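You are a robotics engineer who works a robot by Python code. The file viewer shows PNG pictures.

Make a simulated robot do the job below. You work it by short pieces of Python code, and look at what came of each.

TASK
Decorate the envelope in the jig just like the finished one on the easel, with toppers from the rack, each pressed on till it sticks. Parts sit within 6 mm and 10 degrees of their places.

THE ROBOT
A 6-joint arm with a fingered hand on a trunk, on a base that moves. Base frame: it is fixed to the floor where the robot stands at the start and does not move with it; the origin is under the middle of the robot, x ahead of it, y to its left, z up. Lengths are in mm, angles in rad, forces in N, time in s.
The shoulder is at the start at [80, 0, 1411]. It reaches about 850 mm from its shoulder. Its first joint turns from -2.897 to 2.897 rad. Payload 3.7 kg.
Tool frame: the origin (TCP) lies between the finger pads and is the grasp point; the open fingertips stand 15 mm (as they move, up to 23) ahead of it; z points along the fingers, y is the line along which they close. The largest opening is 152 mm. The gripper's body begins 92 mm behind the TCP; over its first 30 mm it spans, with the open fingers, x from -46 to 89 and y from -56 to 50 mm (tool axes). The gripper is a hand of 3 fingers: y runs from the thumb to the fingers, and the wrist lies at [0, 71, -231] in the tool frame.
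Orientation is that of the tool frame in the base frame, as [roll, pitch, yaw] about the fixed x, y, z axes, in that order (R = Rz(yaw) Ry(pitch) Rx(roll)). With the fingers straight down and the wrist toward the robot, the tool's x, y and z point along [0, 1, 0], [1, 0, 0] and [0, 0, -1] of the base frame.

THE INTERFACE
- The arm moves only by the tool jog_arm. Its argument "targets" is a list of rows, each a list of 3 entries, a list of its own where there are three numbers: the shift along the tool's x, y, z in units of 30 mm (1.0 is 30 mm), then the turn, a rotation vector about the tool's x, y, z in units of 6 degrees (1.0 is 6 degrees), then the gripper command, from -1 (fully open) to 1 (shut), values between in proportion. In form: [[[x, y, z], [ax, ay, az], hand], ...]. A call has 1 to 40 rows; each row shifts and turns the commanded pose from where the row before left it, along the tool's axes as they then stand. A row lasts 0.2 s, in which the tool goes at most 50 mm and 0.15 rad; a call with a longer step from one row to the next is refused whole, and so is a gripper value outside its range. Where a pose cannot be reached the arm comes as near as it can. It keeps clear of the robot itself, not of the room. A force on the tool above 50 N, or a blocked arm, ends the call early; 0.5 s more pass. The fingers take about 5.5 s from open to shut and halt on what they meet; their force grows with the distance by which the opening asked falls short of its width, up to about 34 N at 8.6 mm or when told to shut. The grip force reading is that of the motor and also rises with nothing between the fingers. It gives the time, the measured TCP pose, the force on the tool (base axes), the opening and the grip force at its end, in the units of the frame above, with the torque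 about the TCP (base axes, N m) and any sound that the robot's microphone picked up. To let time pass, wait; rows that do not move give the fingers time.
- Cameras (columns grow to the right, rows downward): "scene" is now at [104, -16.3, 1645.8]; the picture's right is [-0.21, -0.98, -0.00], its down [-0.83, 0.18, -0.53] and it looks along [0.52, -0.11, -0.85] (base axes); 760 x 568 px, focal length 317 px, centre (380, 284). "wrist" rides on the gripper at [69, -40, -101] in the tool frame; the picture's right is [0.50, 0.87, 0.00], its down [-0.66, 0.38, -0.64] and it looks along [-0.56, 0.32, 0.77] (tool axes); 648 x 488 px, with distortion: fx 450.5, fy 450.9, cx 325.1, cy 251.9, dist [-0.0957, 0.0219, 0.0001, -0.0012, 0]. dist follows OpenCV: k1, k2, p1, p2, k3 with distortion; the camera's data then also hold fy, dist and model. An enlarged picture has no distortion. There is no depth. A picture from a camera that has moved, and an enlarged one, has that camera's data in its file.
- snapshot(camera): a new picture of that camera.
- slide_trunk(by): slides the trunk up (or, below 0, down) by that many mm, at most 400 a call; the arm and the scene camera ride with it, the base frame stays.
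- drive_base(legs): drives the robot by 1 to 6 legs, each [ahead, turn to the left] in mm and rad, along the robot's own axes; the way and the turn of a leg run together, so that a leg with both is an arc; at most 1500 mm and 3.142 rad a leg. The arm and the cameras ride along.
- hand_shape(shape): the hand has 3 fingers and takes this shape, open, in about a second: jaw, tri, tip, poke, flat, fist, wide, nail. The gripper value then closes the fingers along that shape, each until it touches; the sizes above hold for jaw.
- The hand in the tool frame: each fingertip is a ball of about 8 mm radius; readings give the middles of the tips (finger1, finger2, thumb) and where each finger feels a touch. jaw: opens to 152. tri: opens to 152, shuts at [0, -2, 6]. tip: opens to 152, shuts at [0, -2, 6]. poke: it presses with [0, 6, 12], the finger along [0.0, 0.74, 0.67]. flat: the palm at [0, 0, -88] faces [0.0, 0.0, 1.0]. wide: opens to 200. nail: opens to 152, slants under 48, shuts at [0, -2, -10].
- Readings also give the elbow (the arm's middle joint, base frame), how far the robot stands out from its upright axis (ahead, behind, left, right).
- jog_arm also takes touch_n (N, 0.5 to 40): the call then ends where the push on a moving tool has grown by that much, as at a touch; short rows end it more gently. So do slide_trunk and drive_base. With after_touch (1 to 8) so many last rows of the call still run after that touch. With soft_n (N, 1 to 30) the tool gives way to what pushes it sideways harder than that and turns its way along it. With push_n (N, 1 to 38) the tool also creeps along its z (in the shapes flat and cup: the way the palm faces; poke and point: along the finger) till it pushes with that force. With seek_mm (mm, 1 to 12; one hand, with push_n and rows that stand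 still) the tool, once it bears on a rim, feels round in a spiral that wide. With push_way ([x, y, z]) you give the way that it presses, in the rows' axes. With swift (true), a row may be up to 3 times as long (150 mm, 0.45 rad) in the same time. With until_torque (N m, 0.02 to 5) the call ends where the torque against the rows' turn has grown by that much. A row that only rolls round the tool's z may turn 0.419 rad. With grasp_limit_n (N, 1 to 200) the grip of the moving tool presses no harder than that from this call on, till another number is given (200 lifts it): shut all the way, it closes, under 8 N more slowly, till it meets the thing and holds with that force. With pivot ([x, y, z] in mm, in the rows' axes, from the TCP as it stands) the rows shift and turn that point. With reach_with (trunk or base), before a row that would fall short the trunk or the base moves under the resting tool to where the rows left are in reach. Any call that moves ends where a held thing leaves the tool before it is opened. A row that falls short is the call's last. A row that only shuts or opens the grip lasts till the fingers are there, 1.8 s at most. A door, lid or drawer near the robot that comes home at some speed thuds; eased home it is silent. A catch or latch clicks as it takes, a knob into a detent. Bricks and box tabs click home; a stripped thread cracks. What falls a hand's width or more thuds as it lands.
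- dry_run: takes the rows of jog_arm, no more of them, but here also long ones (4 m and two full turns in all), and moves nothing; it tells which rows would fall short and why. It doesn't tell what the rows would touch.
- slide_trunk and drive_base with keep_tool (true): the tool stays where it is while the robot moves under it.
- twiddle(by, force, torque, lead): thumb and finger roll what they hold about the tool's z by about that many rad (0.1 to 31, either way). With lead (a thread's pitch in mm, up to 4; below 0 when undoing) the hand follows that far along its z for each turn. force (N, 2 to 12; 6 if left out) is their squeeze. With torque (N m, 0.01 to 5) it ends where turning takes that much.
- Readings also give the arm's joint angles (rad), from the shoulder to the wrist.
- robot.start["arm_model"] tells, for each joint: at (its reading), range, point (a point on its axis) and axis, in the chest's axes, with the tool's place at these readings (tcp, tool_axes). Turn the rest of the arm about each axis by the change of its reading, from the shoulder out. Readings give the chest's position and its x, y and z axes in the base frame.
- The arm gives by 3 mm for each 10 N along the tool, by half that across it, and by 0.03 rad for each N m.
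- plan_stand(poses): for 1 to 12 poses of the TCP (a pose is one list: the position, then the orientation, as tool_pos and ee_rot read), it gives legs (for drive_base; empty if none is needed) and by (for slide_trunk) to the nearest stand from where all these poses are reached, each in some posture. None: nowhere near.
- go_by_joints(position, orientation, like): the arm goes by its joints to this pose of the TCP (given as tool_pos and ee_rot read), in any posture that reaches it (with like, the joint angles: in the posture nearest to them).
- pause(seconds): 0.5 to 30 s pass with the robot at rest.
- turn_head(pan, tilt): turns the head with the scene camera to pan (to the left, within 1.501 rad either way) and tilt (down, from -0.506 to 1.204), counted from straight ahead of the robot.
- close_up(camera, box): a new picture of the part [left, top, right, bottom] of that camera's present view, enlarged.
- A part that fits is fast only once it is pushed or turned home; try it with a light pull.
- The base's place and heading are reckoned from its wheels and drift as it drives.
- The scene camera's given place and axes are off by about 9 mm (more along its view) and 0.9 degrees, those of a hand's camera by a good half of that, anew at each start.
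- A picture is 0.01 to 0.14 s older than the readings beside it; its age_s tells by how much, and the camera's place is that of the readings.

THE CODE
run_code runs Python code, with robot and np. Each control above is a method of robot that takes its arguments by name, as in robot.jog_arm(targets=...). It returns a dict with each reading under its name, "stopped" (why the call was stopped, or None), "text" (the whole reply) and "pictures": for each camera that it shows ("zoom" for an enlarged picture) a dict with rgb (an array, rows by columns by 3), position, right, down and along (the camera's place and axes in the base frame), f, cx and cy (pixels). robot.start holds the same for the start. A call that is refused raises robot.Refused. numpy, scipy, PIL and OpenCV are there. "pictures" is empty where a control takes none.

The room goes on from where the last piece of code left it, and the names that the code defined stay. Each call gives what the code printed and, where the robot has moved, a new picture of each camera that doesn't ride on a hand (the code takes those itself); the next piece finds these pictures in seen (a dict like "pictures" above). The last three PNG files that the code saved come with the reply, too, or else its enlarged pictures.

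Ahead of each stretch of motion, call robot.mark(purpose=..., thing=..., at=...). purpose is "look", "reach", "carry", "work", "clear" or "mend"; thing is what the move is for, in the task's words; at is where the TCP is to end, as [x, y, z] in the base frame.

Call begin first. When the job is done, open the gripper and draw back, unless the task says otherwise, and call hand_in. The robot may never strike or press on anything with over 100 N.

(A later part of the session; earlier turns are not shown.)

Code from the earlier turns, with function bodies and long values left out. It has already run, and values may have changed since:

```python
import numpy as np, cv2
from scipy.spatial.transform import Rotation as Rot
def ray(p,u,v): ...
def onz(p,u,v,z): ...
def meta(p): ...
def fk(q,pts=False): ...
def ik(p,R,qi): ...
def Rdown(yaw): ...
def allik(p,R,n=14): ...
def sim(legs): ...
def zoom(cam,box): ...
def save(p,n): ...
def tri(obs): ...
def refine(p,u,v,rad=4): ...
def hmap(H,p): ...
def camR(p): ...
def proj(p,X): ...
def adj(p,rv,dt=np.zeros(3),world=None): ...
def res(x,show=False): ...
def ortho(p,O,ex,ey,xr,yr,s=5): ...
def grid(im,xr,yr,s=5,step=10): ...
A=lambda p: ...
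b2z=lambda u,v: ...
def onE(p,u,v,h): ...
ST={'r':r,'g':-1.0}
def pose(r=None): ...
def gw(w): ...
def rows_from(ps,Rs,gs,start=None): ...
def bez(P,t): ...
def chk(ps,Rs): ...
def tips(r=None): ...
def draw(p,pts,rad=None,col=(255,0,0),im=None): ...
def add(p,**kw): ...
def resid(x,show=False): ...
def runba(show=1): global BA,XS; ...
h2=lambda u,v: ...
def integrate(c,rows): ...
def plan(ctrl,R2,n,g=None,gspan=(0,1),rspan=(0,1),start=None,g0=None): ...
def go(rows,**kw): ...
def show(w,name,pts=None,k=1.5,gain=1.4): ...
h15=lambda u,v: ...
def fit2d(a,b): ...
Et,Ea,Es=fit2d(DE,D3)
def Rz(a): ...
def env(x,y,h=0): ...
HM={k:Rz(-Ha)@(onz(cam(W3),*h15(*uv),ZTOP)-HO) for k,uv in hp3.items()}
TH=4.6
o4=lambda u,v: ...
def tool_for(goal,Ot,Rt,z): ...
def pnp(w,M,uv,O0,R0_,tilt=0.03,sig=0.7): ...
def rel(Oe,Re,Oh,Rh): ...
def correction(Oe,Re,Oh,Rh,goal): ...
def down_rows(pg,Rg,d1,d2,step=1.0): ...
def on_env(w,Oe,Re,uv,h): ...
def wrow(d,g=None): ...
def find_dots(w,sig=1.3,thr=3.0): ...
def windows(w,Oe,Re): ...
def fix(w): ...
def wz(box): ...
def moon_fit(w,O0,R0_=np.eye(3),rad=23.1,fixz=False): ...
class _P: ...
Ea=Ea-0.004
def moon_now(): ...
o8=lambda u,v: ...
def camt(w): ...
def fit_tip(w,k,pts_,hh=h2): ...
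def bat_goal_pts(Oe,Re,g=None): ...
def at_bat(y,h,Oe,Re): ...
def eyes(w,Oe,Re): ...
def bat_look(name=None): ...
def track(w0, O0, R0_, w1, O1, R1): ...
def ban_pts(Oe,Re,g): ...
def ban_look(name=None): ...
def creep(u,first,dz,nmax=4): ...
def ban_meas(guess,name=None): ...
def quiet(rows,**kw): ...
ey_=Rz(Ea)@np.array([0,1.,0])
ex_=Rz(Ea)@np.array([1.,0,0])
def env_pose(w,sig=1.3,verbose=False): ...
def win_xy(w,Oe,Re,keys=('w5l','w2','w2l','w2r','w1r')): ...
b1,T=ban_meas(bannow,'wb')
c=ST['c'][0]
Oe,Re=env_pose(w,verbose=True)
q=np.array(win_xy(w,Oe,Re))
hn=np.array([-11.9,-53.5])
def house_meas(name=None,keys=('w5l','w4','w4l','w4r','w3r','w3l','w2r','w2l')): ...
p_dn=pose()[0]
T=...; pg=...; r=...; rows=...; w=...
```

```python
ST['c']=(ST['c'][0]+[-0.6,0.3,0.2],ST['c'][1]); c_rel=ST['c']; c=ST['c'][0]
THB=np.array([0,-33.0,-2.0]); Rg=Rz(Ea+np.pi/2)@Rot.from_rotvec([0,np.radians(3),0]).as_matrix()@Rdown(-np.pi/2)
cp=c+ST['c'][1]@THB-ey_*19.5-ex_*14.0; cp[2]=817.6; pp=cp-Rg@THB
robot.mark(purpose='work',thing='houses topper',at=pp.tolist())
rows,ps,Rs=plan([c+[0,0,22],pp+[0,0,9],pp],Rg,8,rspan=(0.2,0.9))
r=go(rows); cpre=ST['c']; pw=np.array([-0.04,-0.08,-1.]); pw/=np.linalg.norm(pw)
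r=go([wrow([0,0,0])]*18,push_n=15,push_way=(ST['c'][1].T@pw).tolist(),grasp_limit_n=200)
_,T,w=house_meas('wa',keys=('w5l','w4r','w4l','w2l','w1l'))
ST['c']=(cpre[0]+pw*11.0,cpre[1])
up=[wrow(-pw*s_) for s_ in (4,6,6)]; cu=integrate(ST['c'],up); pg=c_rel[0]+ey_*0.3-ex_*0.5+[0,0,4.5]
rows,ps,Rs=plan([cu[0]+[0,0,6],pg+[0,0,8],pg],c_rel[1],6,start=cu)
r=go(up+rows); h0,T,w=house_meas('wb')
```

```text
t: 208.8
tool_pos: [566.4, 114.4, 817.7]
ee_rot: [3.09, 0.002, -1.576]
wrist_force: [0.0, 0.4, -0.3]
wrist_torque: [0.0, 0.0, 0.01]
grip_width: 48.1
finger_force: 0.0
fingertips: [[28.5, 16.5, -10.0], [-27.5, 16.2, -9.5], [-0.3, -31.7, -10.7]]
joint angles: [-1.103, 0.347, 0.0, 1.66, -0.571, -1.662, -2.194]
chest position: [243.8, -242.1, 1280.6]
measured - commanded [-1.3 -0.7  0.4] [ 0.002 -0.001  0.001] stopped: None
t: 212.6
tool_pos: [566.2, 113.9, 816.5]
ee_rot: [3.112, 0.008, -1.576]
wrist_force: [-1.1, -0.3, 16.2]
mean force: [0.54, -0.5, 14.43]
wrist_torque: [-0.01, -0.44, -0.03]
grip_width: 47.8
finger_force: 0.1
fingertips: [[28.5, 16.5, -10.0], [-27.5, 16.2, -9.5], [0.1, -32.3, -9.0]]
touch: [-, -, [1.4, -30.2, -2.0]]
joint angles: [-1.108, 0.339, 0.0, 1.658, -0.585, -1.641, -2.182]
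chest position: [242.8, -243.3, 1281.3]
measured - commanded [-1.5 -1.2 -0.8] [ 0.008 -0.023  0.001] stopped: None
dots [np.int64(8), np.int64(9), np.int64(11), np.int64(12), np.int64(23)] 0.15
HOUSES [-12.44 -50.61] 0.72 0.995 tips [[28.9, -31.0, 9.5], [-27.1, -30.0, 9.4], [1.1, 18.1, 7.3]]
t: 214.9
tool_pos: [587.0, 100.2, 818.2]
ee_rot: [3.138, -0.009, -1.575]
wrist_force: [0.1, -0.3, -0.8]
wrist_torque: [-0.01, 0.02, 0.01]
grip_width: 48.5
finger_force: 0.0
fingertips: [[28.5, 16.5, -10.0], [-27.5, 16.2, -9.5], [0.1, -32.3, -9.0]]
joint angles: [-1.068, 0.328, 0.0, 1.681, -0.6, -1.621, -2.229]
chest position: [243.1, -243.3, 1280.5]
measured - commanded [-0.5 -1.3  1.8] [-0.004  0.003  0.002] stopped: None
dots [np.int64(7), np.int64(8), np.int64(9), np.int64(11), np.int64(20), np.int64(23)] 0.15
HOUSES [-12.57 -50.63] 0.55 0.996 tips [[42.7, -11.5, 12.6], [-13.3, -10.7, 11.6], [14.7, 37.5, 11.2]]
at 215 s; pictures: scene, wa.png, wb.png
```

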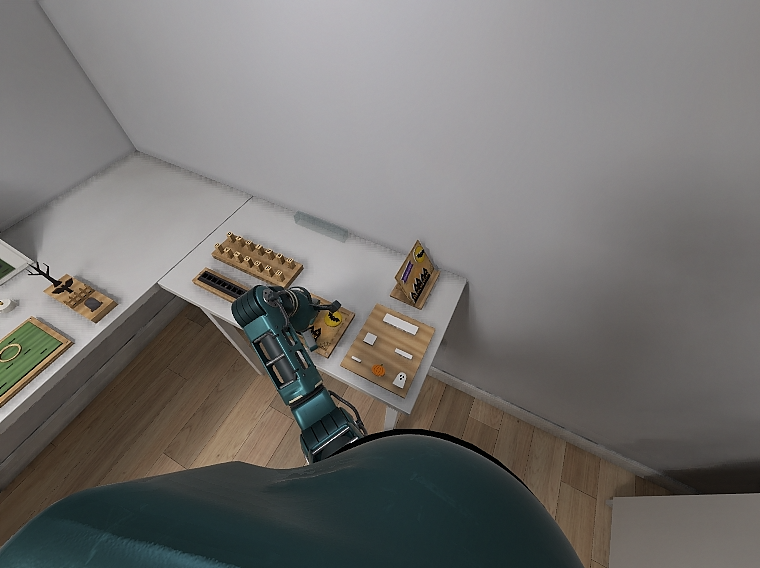

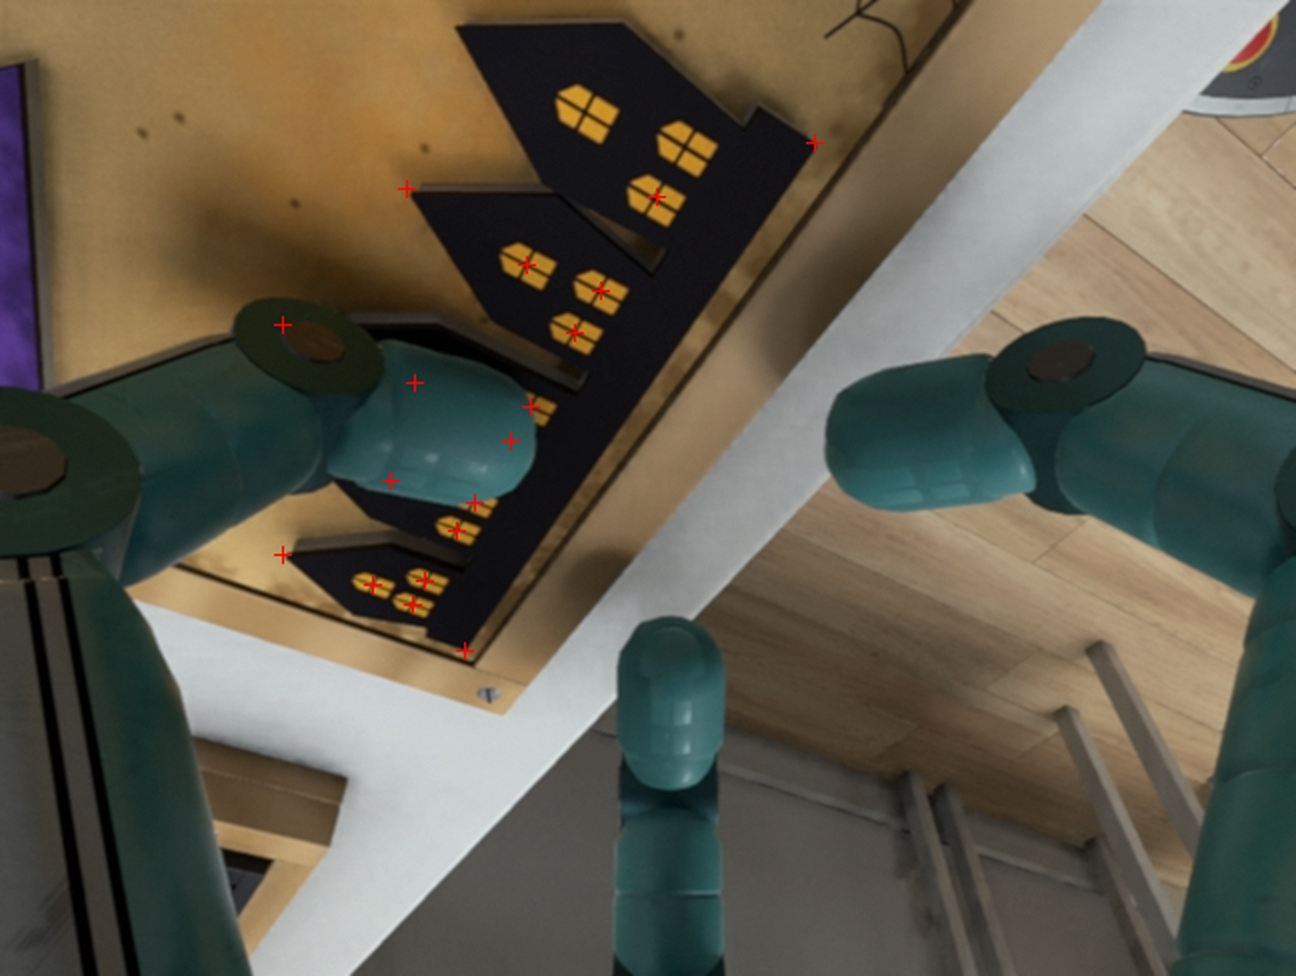

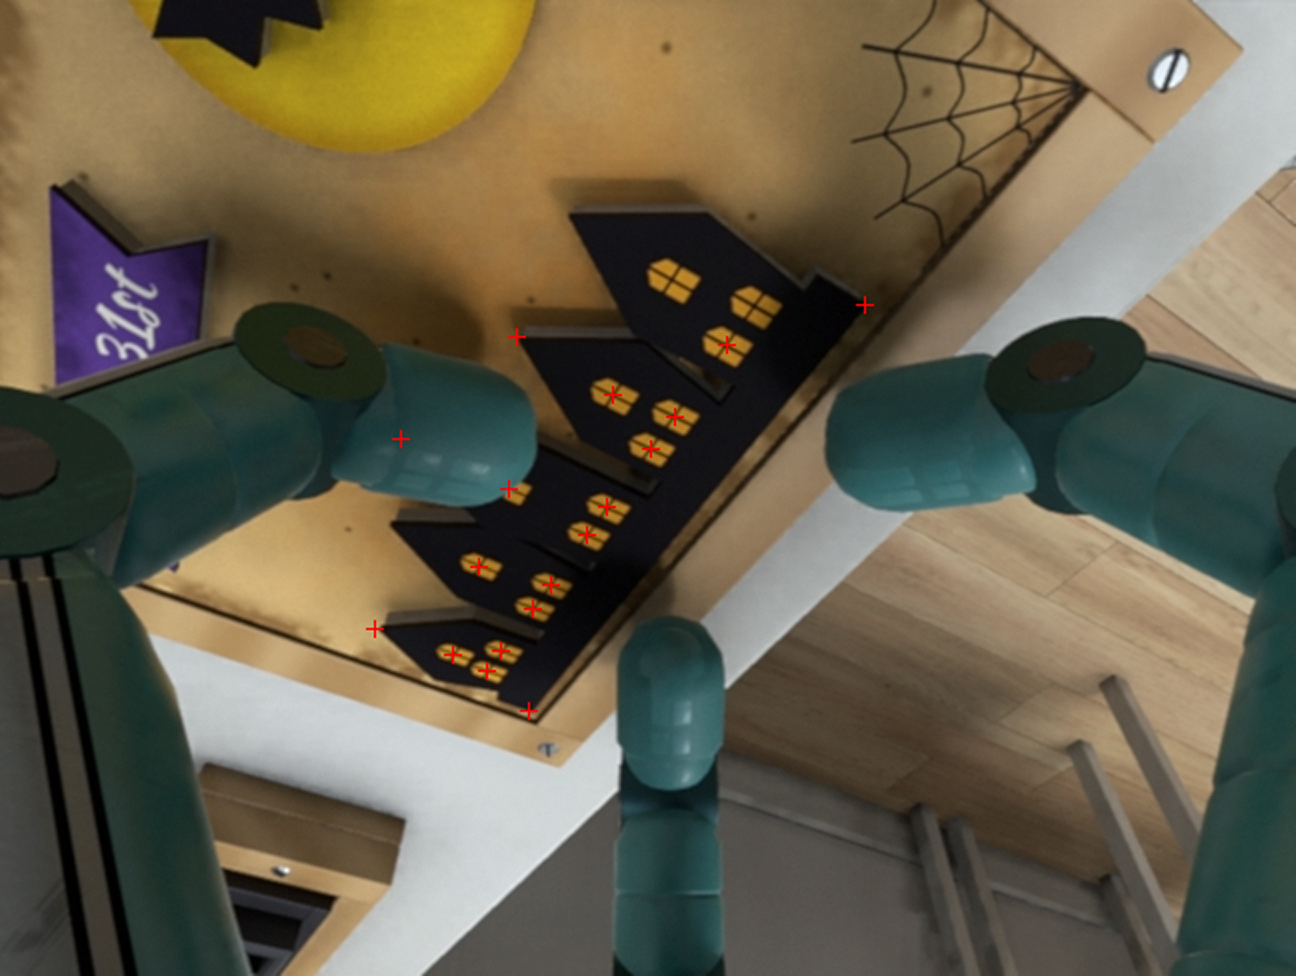

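```python
r=quiet([wrow(-ex_*0.6+ey_*0.3+[0,0,-1.5]),wrow(-ex_*0.4+[0,0,-2.6]),wrow([0,0,-1.9]),wrow([0,0,0])],grasp_limit_n=1); h0,T,wA=house_meas('wa')
gap=T[2,1]-35.3; wcmd=47.5-max(3.5,2*(gap+1.0)); print(gap,wcmd)
r=go([wrow([0,0,0],gw(wcmd))]*6,grasp_limit_n=1); h1,T,wB=house_meas('wb')
```

```text
t 215.7 [587.6, 100.7, 813.4] mean None touch None  []
dots [np.int64(7), np.int64(9), np.int64(20), np.int64(23)] 0.14
HOUSES [-12.53 -50.79] 0.81 0.996 tips [[42.0, -11.3, 6.7], [-14.0, -10.3, 5.6], [14.2, 37.8, 5.2]]
2.5080499985835303 40.48390000283294
t: 217.7
tool_pos: [587.6, 100.7, 813.4]
ee_rot: [3.138, -0.007, -1.575]
wrist_force: [1.2, 0.4, -0.8]
mean force: [0.16, 0.07, -0.16]
wrist_torque: [-0.03, 0.0, -0.01]
grip_width: 41.9
finger_force: 0.0
fingertips: [[25.5, 15.2, -9.8], [-25.7, 14.7, -9.9], [0.3, -29.1, -10.6]]
joint angles: [-1.07, 0.325, 0.0, 1.663, -0.6, -1.606, -2.217]
chest position: [243.2, -243.3, 1280.5]
measured - commanded [-0.2 -1.8  3. ] [-0.002  0.003  0.002] stopped: None
dots [np.int64(2), np.int64(7), np.int64(9), np.int64(20), np.int64(23)] 0.26
HOUSES [-12.63 -50.77] 0.75 0.999 tips [[39.2, -9.7, 6.6], [-12.0, -8.6, 6.3], [14.6, 34.9, 6.9]]
at 218 s; pictures: scene, wa.png, wb.png
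```

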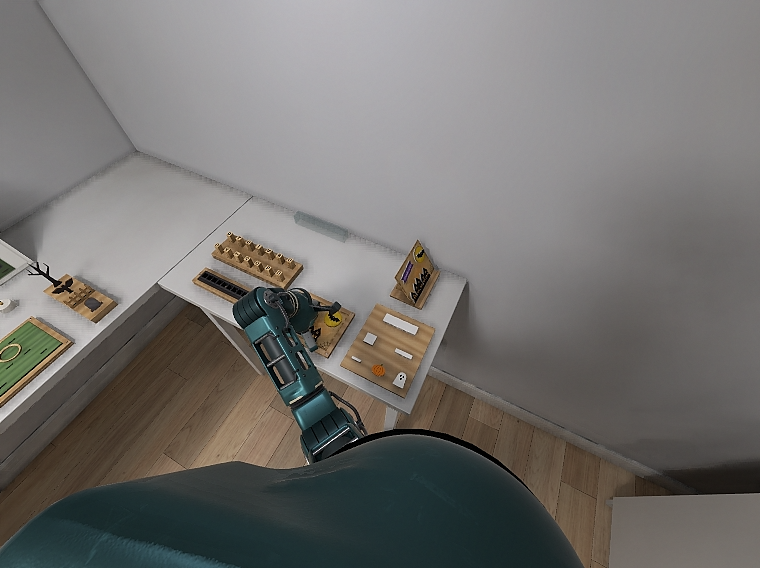

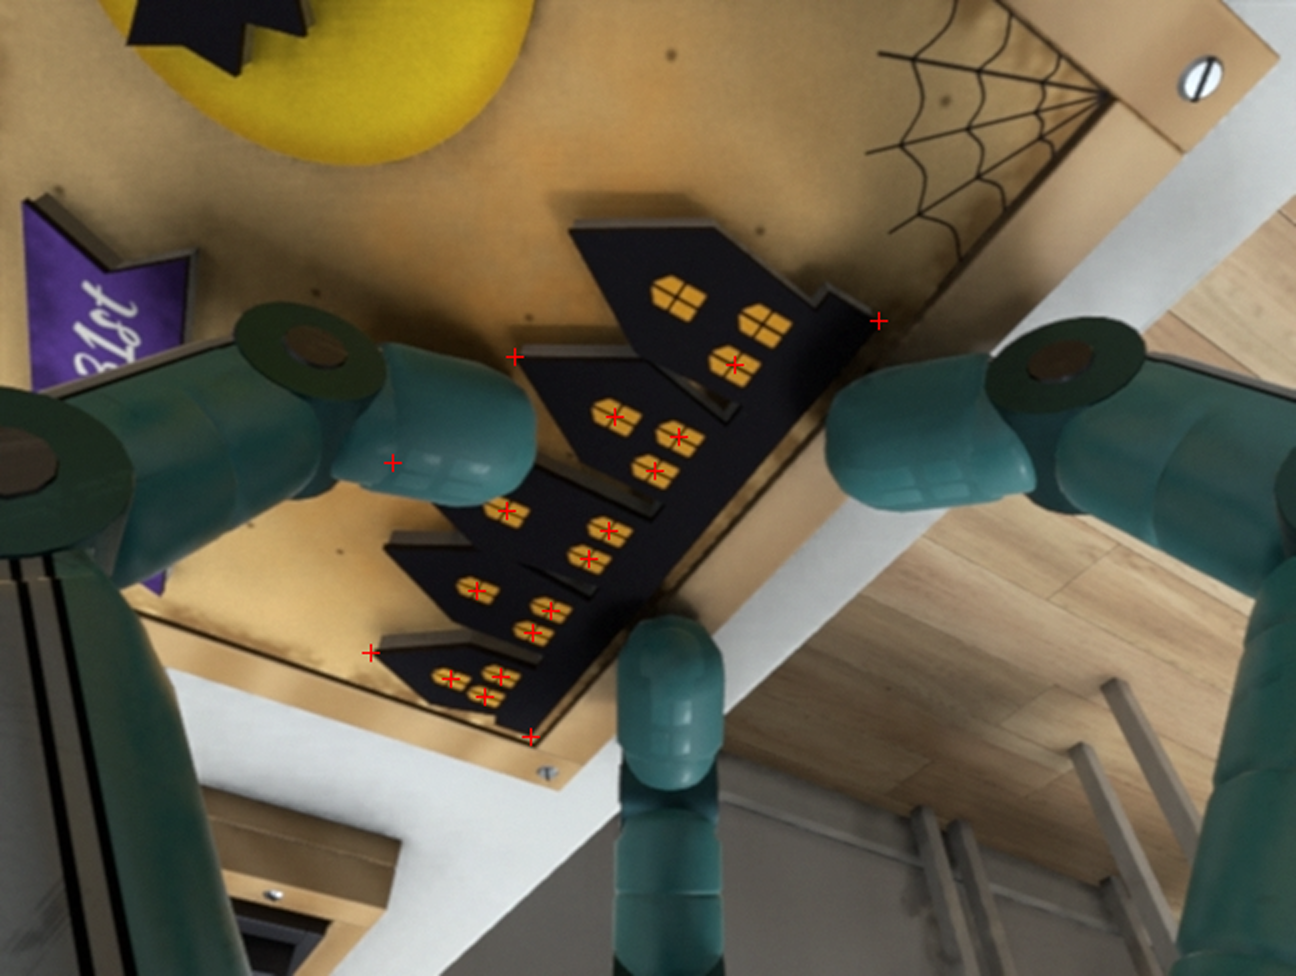

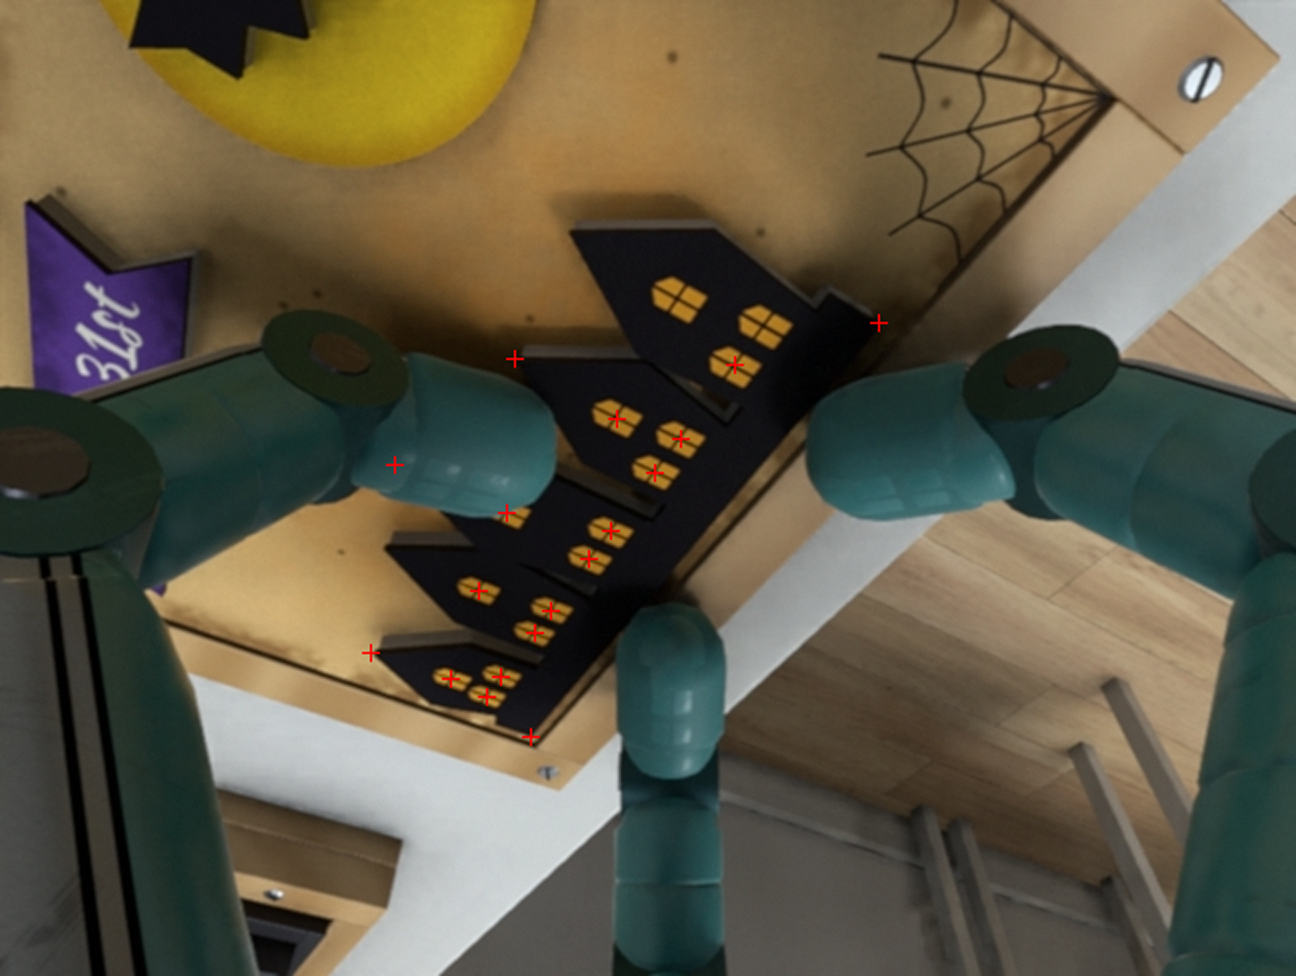

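```python
r=quiet([wrow([0,0,0],gw(47)),wrow(-ey_*0.4-ex_*0.3+[0,0,-1.1]),wrow(-ey_*0.3+[0,0,-0.8]),wrow([0,0,0])],grasp_limit_n=1); h0,T,wA=house_meas('wa')
gap=T[2,1]-35.3; wcmd=47-max(3.5,2*(gap+1.5)); print(gap,wcmd)
r=go([wrow([0,0,0],gw(wcmd))]*6,grasp_limit_n=1); h1,T,wB=house_meas('wb')
def shift(wA,wB,box):
    x0,y0,x1,y1=[v//2 for v in box]; g=lambda w:cv2.cvtColor(w['rgb'],cv2.COLOR_RGB2GRAY).astype(np.float32)
    M=np.float32([[1,0,x0],[0,1,y0]]); _,M=cv2.findTransformECC(g(wA)[y0:y1,x0:x1],g(wB),M,cv2.MOTION_TRANSLATION,(3,100,1e-6),None,3); return (M[:,2]-[x0,y0]).round(2)
for n_,b in dict(screw=(1165,40,1240,120),web=(870,30,1050,200),win5=(640,260,800,400),screwBL=(525,755,570,790),win1=(425,655,530,715)).items(): print(n_,shift(wA,wB,b))
```

```text
t 219.1 [585.1, 101.9, 810.5] mean None touch [None, [-21.9, 12.3, -2.2], None]  []
dots [np.int64(7), np.int64(9), np.int64(12), np.int64(20), np.int64(23)] 0.18
HOUSES [-12.48 -50.77] 0.83 0.996 tips [[39.0, -10.7, 4.6], [-12.1, -8.8, 3.6], [13.8, 36.4, 3.9]]
1.0849256488271166 41.83014870234577
t: 220.5
tool_pos: [585.4, 101.7, 810.4]
ee_rot: [3.138, -0.007, -1.575]
wrist_force: [0.1, 0.0, 1.7]
mean force: [0.08, 0.18, 1.03]
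wrist_torque: [0.01, 0.03, -0.01]
grip_width: 42.1
finger_force: 0.0
fingertips: [[25.2, 14.7, -9.5], [-25.1, 14.0, -9.4], [0.1, -28.2, -10.0]]
touch: [-, [-22.9, 11.7, -1.2], -]
joint angles: [-1.072, 0.325, 0.0, 1.656, -0.6, -1.6, -2.21]
chest position: [243.2, -243.5, 1280.5]
measured - commanded [-1.7 -1.1  1.9] [-0.002  0.003  0.002] stopped: None
dots [np.int64(2), np.int64(7), np.int64(9), np.int64(20), np.int64(23)] 0.19
HOUSES [-12.61 -50.8 ] 0.79 0.997 tips [[38.8, -9.4, 4.2], [-11.5, -8.0, 3.7], [14.3, 33.9, 4.2]]
screw [0.29 1.91]
web [0.19 3.69]
win5 [0.97 3.12]
screwBL [0.61 0.7 ]
win1 [1.51 1.88]
at 221 s; pictures: scene, wa.png, wb.png
```

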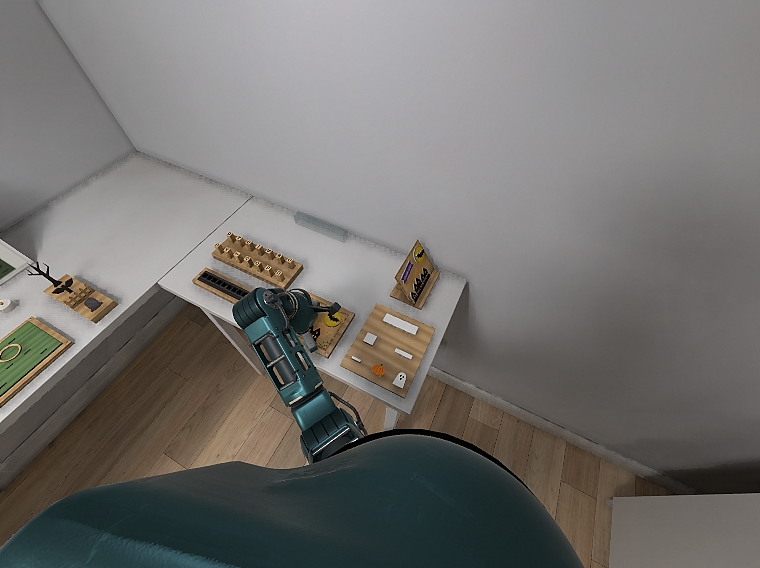

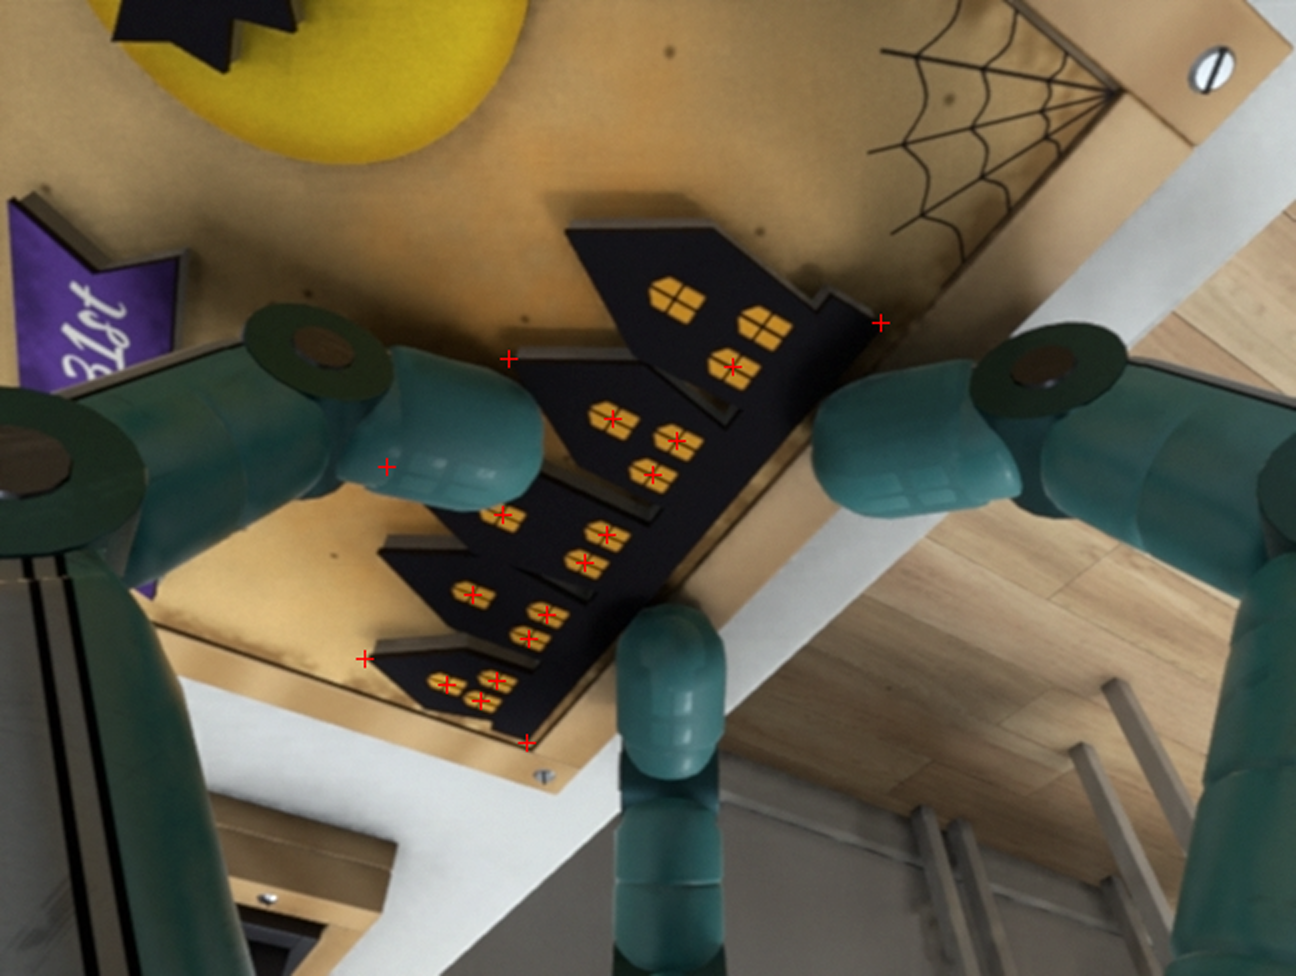

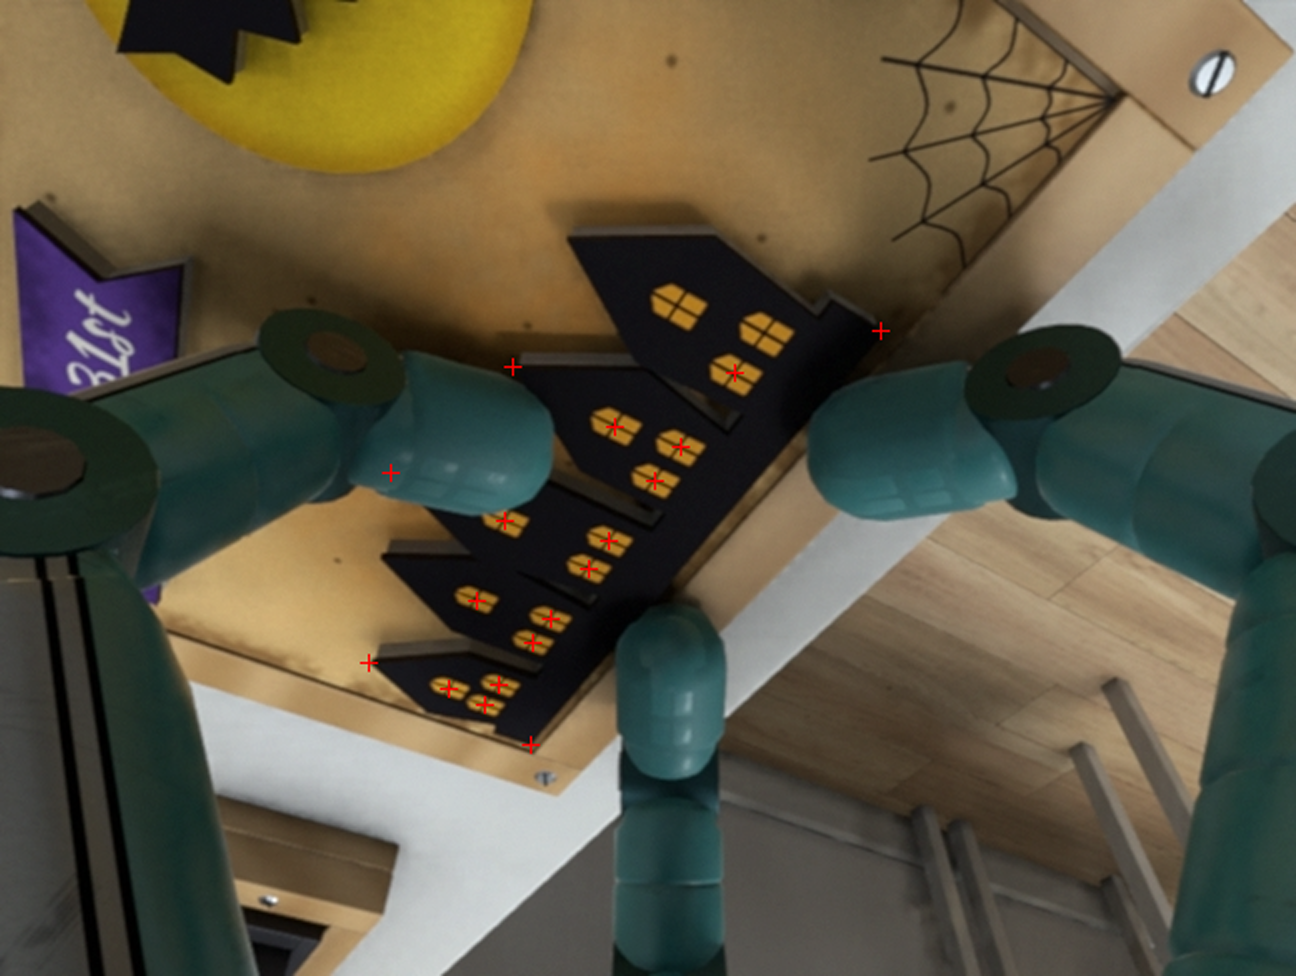

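```python
robot.mark(purpose='clear',thing='houses topper',at=(pose()[0]+[0,0,20]).tolist())
r=quiet([wrow(ey_*0.2,gw(47.5)),wrow(ey_*0.4+[0,0,0.6],gw(47.5))])
ST['c']=(ST['c'][0]+[-0.6,-1.4,2.2],Rot.from_rotvec([-0.003,0.003,0.002]).as_matrix()@ST['c'][1]); c=ST['c'][0]
t,a=np.array([43.1,26.1]),np.radians(-14.3)
pg=env(0,0)+Rz(Ea)@(np.r_[t,0]+Rz(a)@np.array([-2.6,11.3,0])); pg[2]=821
robot.mark(purpose='work',thing='bat topper',at=[pg[0],pg[1],815.6])
rows,ps,Rs=plan([c+[0,0,34],pg+[0,0,18],pg],Rdown(Ea+a),10,rspan=(0.2,0.9))
r=go(rows)
def bat_meas(name=None):
    w=wz([0,0,648,488]); z_=wz([190,130,490,356]); Oe,Re=env_pose(w,verbose=True); T=((tips()-Oe)@Re-np.r_[t,2*TH])@Rz(a)
    print('tips',T.round(1).tolist(),'EYES',eyes(z_,Oe,Re).round(2),'houses',np.mean(win_xy(w,Oe,Re,('w5l','w4','w4l')),0).round(2))
    if name: show(w,name,bat_goal_pts(Oe,Re,(t/Es,a)),k=2,gain=1.3)
    return T,w
T,w=bat_meas('wa')
```

```text
t 221.4 [586.6, 101.0, 811.7] mean None touch [None, [-25.8, 11.4, -2.2], None]  []
t: 223.7
tool_pos: [666.7, 59.3, 819.8]
ee_rot: [3.141, 0.004, -1.827]
wrist_force: [-0.5, 0.1, 0.5]
wrist_torque: [-0.03, -0.02, -0.02]
grip_width: 48.4
finger_force: 0.1
fingertips: [[27.7, 16.2, -8.7], [-27.8, 16.0, -8.6], [0.1, -32.2, -9.5]]
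joint angles: [-0.864, 0.403, 0.0, 1.569, -0.611, -1.606, -2.166]
chest position: [243.3, -243.2, 1280.5]
measured - commanded [-2.1  0.7 -1.2] [ 0.004 -0.    -0.   ] stopped: None
dots [np.int64(4), np.int64(7), np.int64(9), np.int64(11)] 0.11
tips [[25.0, -5.0, 8.8], [-30.5, -4.9, 8.9], [-2.6, 43.4, 9.7]] EYES [43.16 26.9 ] houses [-12.79 -50.65]
at 224 s; pictures: scene, wa.png
```

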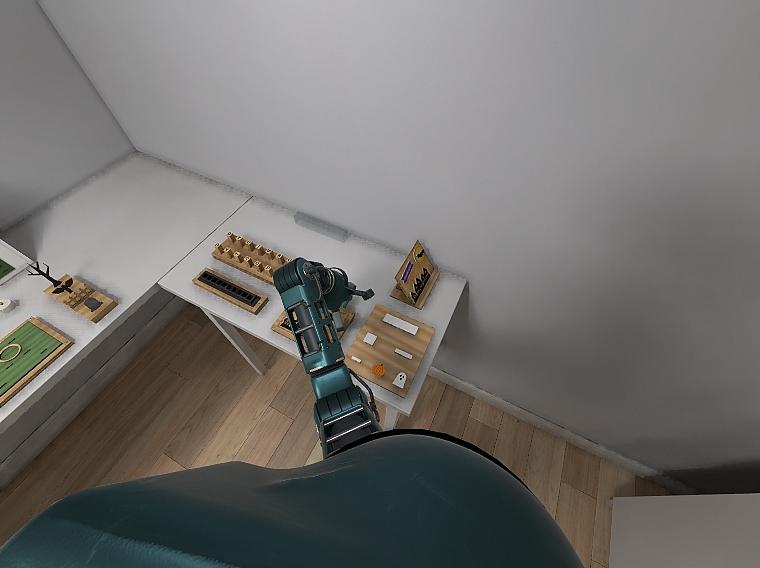

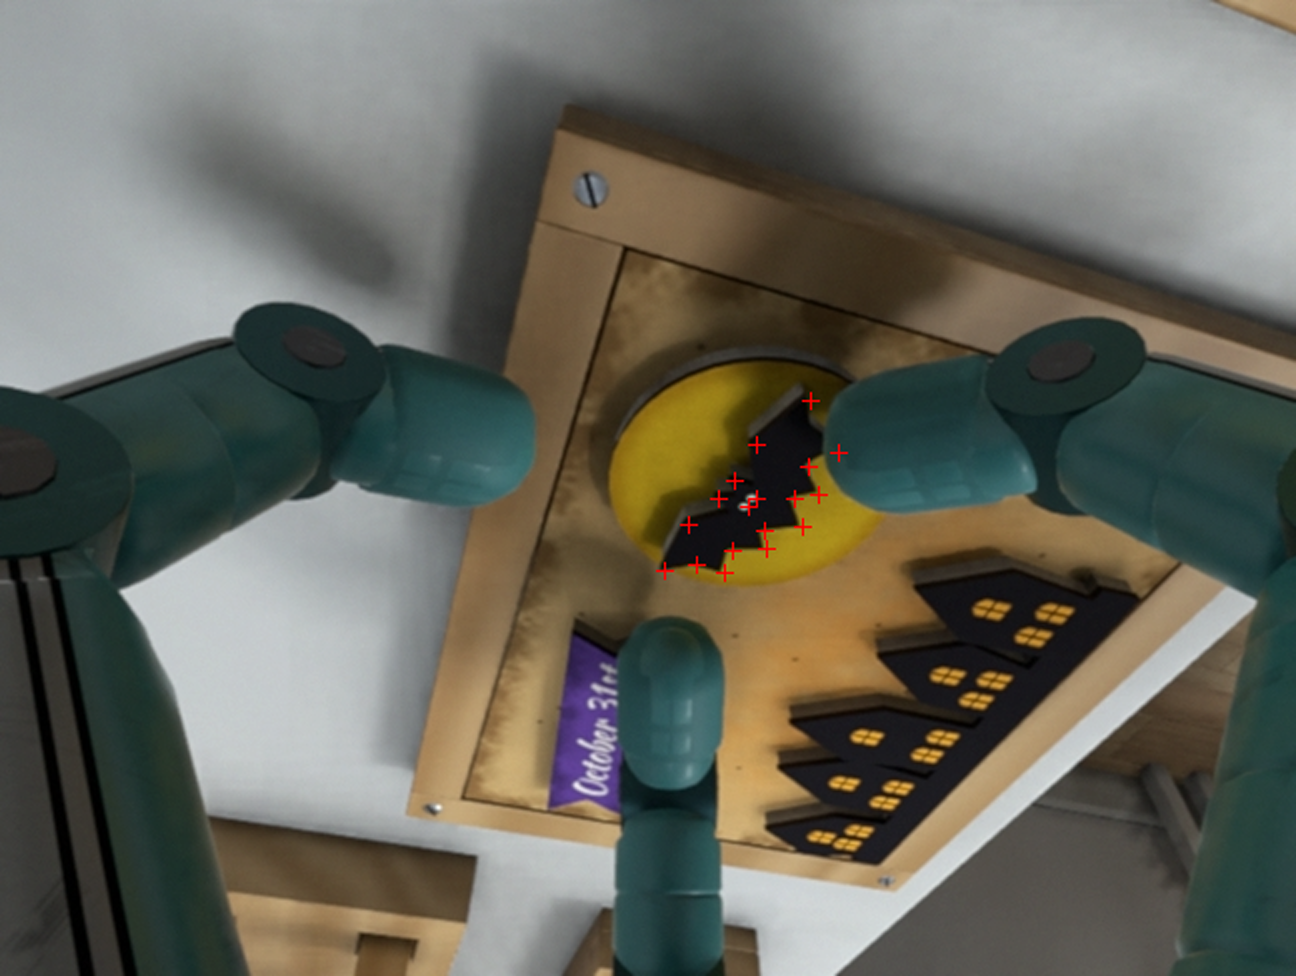

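```python
import inspect
T,w=bat_meas('wa')
s=robot.snapshot(camera='scene')['pictures']['scene']
from PIL import Image
Image.fromarray(s['rgb']).save('sc.png')
```

```text
dots [np.int64(4), np.int64(7), np.int64(9), np.int64(11)] 0.12
tips [[25.0, -5.0, 8.9], [-30.5, -4.8, 9.0], [-2.6, 43.4, 9.7]] EYES [43.14 26.91] houses [-12.79 -50.66]
at 224 s; pictures: wa.png, sc.png
```

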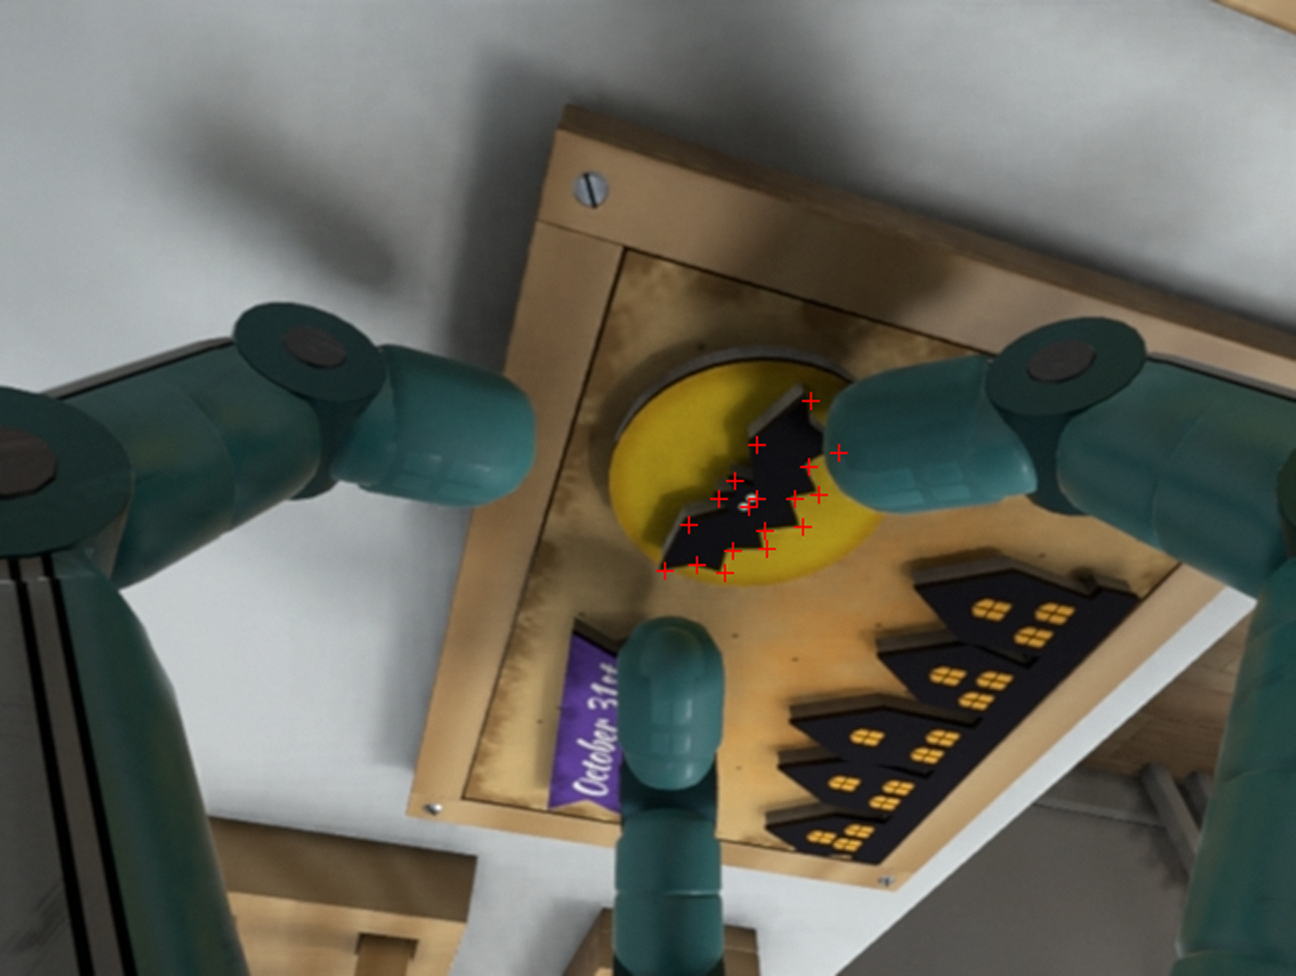

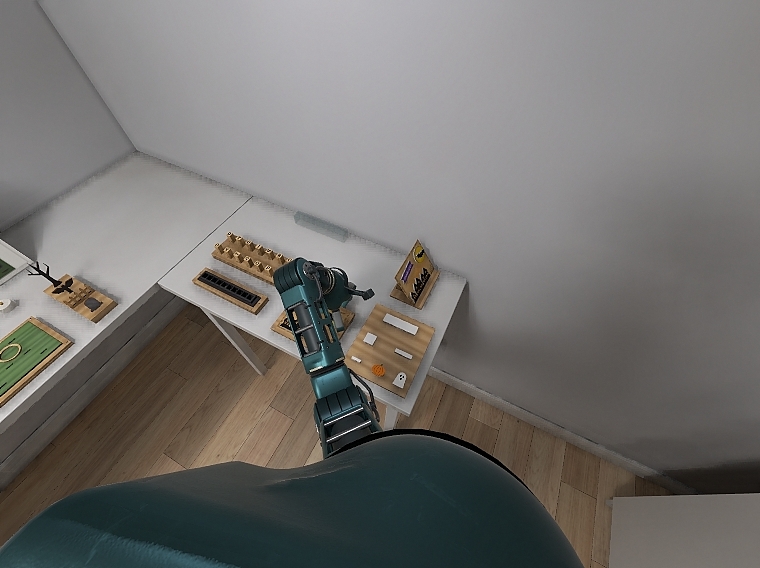

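```python
robot.mark(purpose='work',thing='bat topper',at=[666.7,59.3,815.6])
r=quiet([wrow([0,0,-2.1]),wrow([0,0,-2.1]),wrow([0,0,0]),wrow([0,0,0]),wrow([0,0,0])])
T,wA=bat_meas('wa'); zA=wz([280,150,460,310])
print(r['text'])
```

```text
t 224.8 [667.1, 57.2, 816.5] mean [0.07, -0.05, -0.19] touch None  []
dots [np.int64(4), np.int64(7), np.int64(11)] 0.06
tips [[25.8, -5.5, 4.6], [-29.7, -5.4, 4.7], [-1.8, 42.8, 5.4]] EYES [43.11 26.91] houses [-12.86 -50.72]
t: 224.8
tool_pos: [667.1, 57.2, 816.5]
ee_rot: [3.141, 0.004, -1.827]
wrist_force: [-0.2, -0.1, -0.2]
mean force: [0.07, -0.05, -0.19]
wrist_torque: [0.01, 0.0, 0.03]
grip_width: 48.4
finger_force: 0.2
shape: nail
fingertips: [[27.7, 16.2, -8.7], [-27.8, 16.0, -8.6], [0.1, -32.2, -9.5]]
joint angles: [-0.864, 0.396, 0.0, 1.562, -0.613, -1.597, -2.157]
elbow: [432.2, -117.1, 980.6]
joints allow a turn about the tool's z of: [0.698, -0.698]
trunk travel left (down, up): [-642.0, 198.0]
robot x, y, heading: [246.5, -241.1, -0.001]
stands out: [503.0, 268.0, 386.0, 304.0]
chest position: [243.3, -243.3, 1280.5]
chest axes: [[1.0, -0.0066, 0.0], [0.0066, 1.0, -0.0001], [0.0, 0.0001, 1.0]]
head pan, tilt: [0.45, 0.949]
at 225 s; pictures: scene, wa.png
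```

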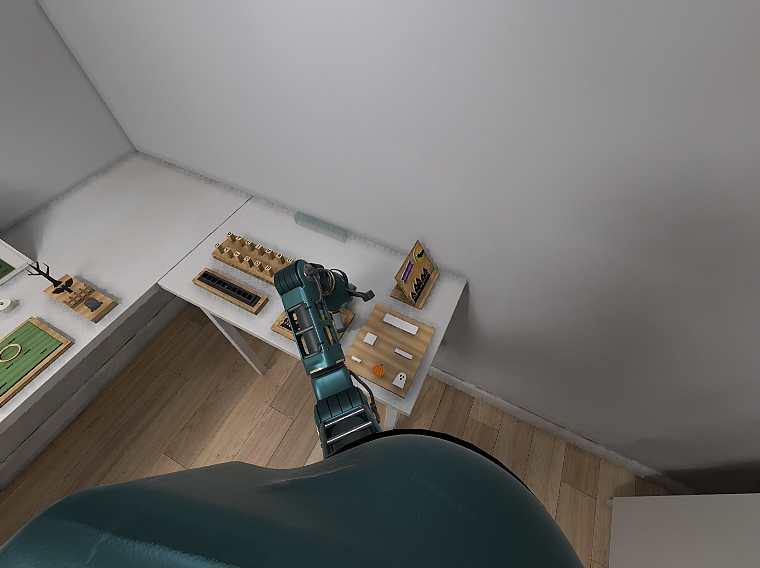

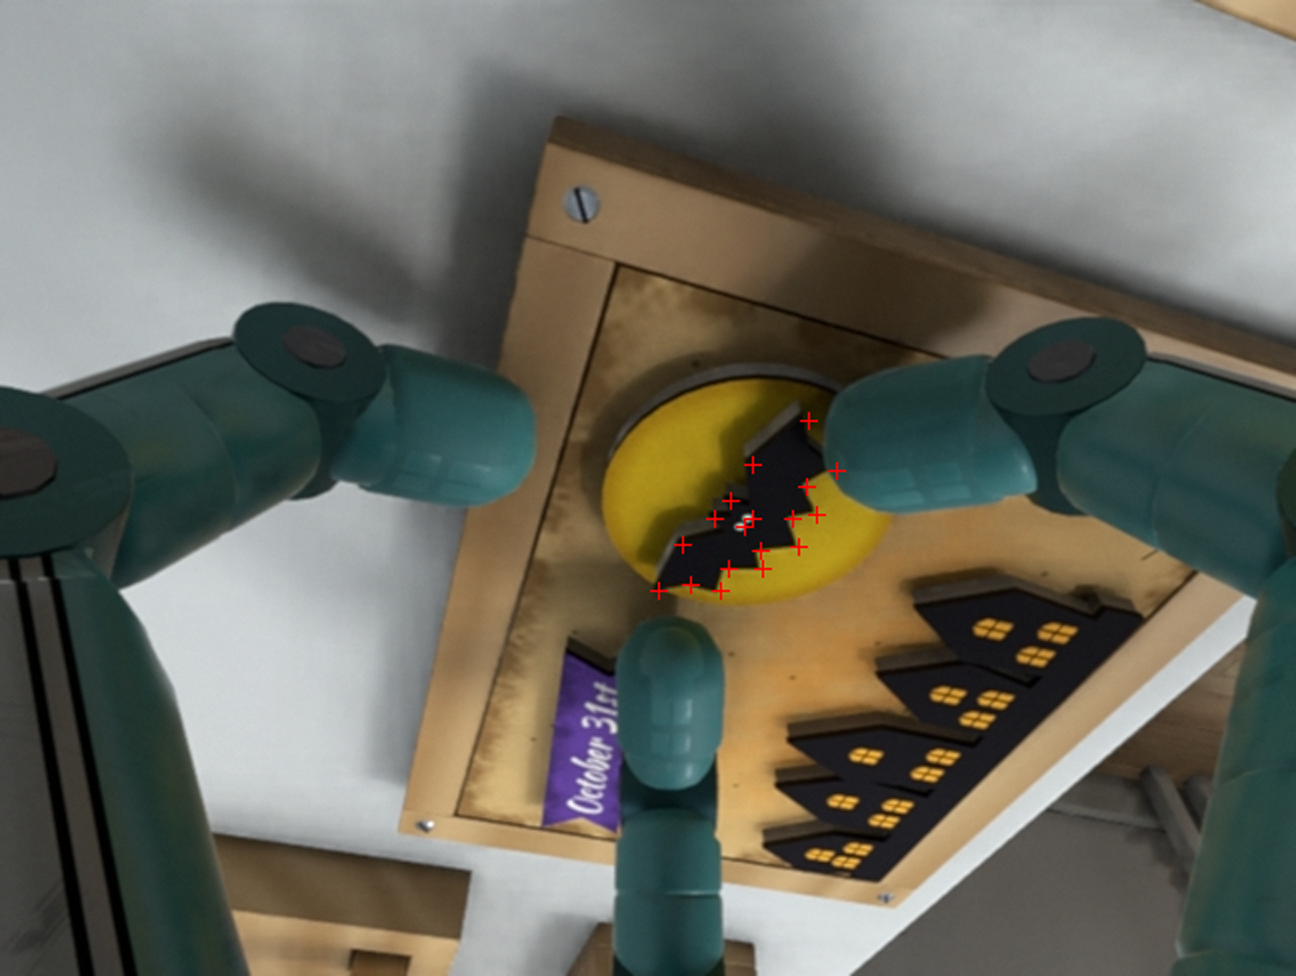

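```python
g=gw(38.0)
r=quiet([wrow([0,0,0],g)]*4,grasp_limit_n=1)
T,wB=bat_meas('wb'); zB=wz([280,150,460,310])
print(r['text'])
for n,b in dict(screw=(545,170,620,240),screw2=(405,805,450,845),screw3=(865,880,905,912),bat=(700,490,790,570),moonedge=(600,370,740,480),houses=(930,610,1090,730),banner=(545,680,610,820),envcorner=(630,275,720,340)).items():
    try: print(n,shift(wA,wB,b))
    except Exception as e: print(n,'fail')
```

```text
t 226.0 [667.1, 57.2, 816.6] mean [0.06, -0.13, -0.03] touch None  []
dots [np.int64(4), np.int64(7), np.int64(11)] 0.04
tips [[22.0, -2.3, 5.6], [-26.0, -3.2, 6.5], [-2.0, 37.3, 5.8]] EYES [41.96 27.84] houses [-12.84 -50.62]
t: 226.0
tool_pos: [667.1, 57.2, 816.6]
ee_rot: [3.141, 0.004, -1.827]
wrist_force: [1.2, 0.5, -0.6]
mean force: [0.06, -0.13, -0.03]
wrist_torque: [0.03, 0.01, 0.02]
grip_width: 38.3
finger_force: 0.1
shape: nail
fingertips: [[24.0, 12.9, -9.7], [-24.0, 13.8, -10.4], [0.1, -26.7, -9.8]]
joint angles: [-0.864, 0.398, 0.0, 1.562, -0.613, -1.597, -2.157]
elbow: [432.2, -117.1, 980.6]
joints allow a turn about the tool's z of: [0.698, -0.698]
trunk travel left (down, up): [-642.0, 198.0]
robot x, y, heading: [246.5, -241.1, -0.001]
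stands out: [500.0, 268.0, 383.0, 304.0]
chest position: [243.2, -243.3, 1280.5]
chest axes: [[1.0, -0.0066, 0.0], [0.0066, 1.0, -0.0001], [0.0, 0.0001, 1.0]]
head pan, tilt: [0.45, 0.949]
screw [ 0.25 -0.38]
screw2 [ 0.29 -0.25]
screw3 [ 0.1  -0.12]
bat [-5.08  2.64]
moonedge [-5.19  3.56]
houses [ 0.05 -0.35]
banner [ 0.14 -0.37]
envcorner [-1.09 -0.56]
at 226 s; pictures: scene, wb.png
```

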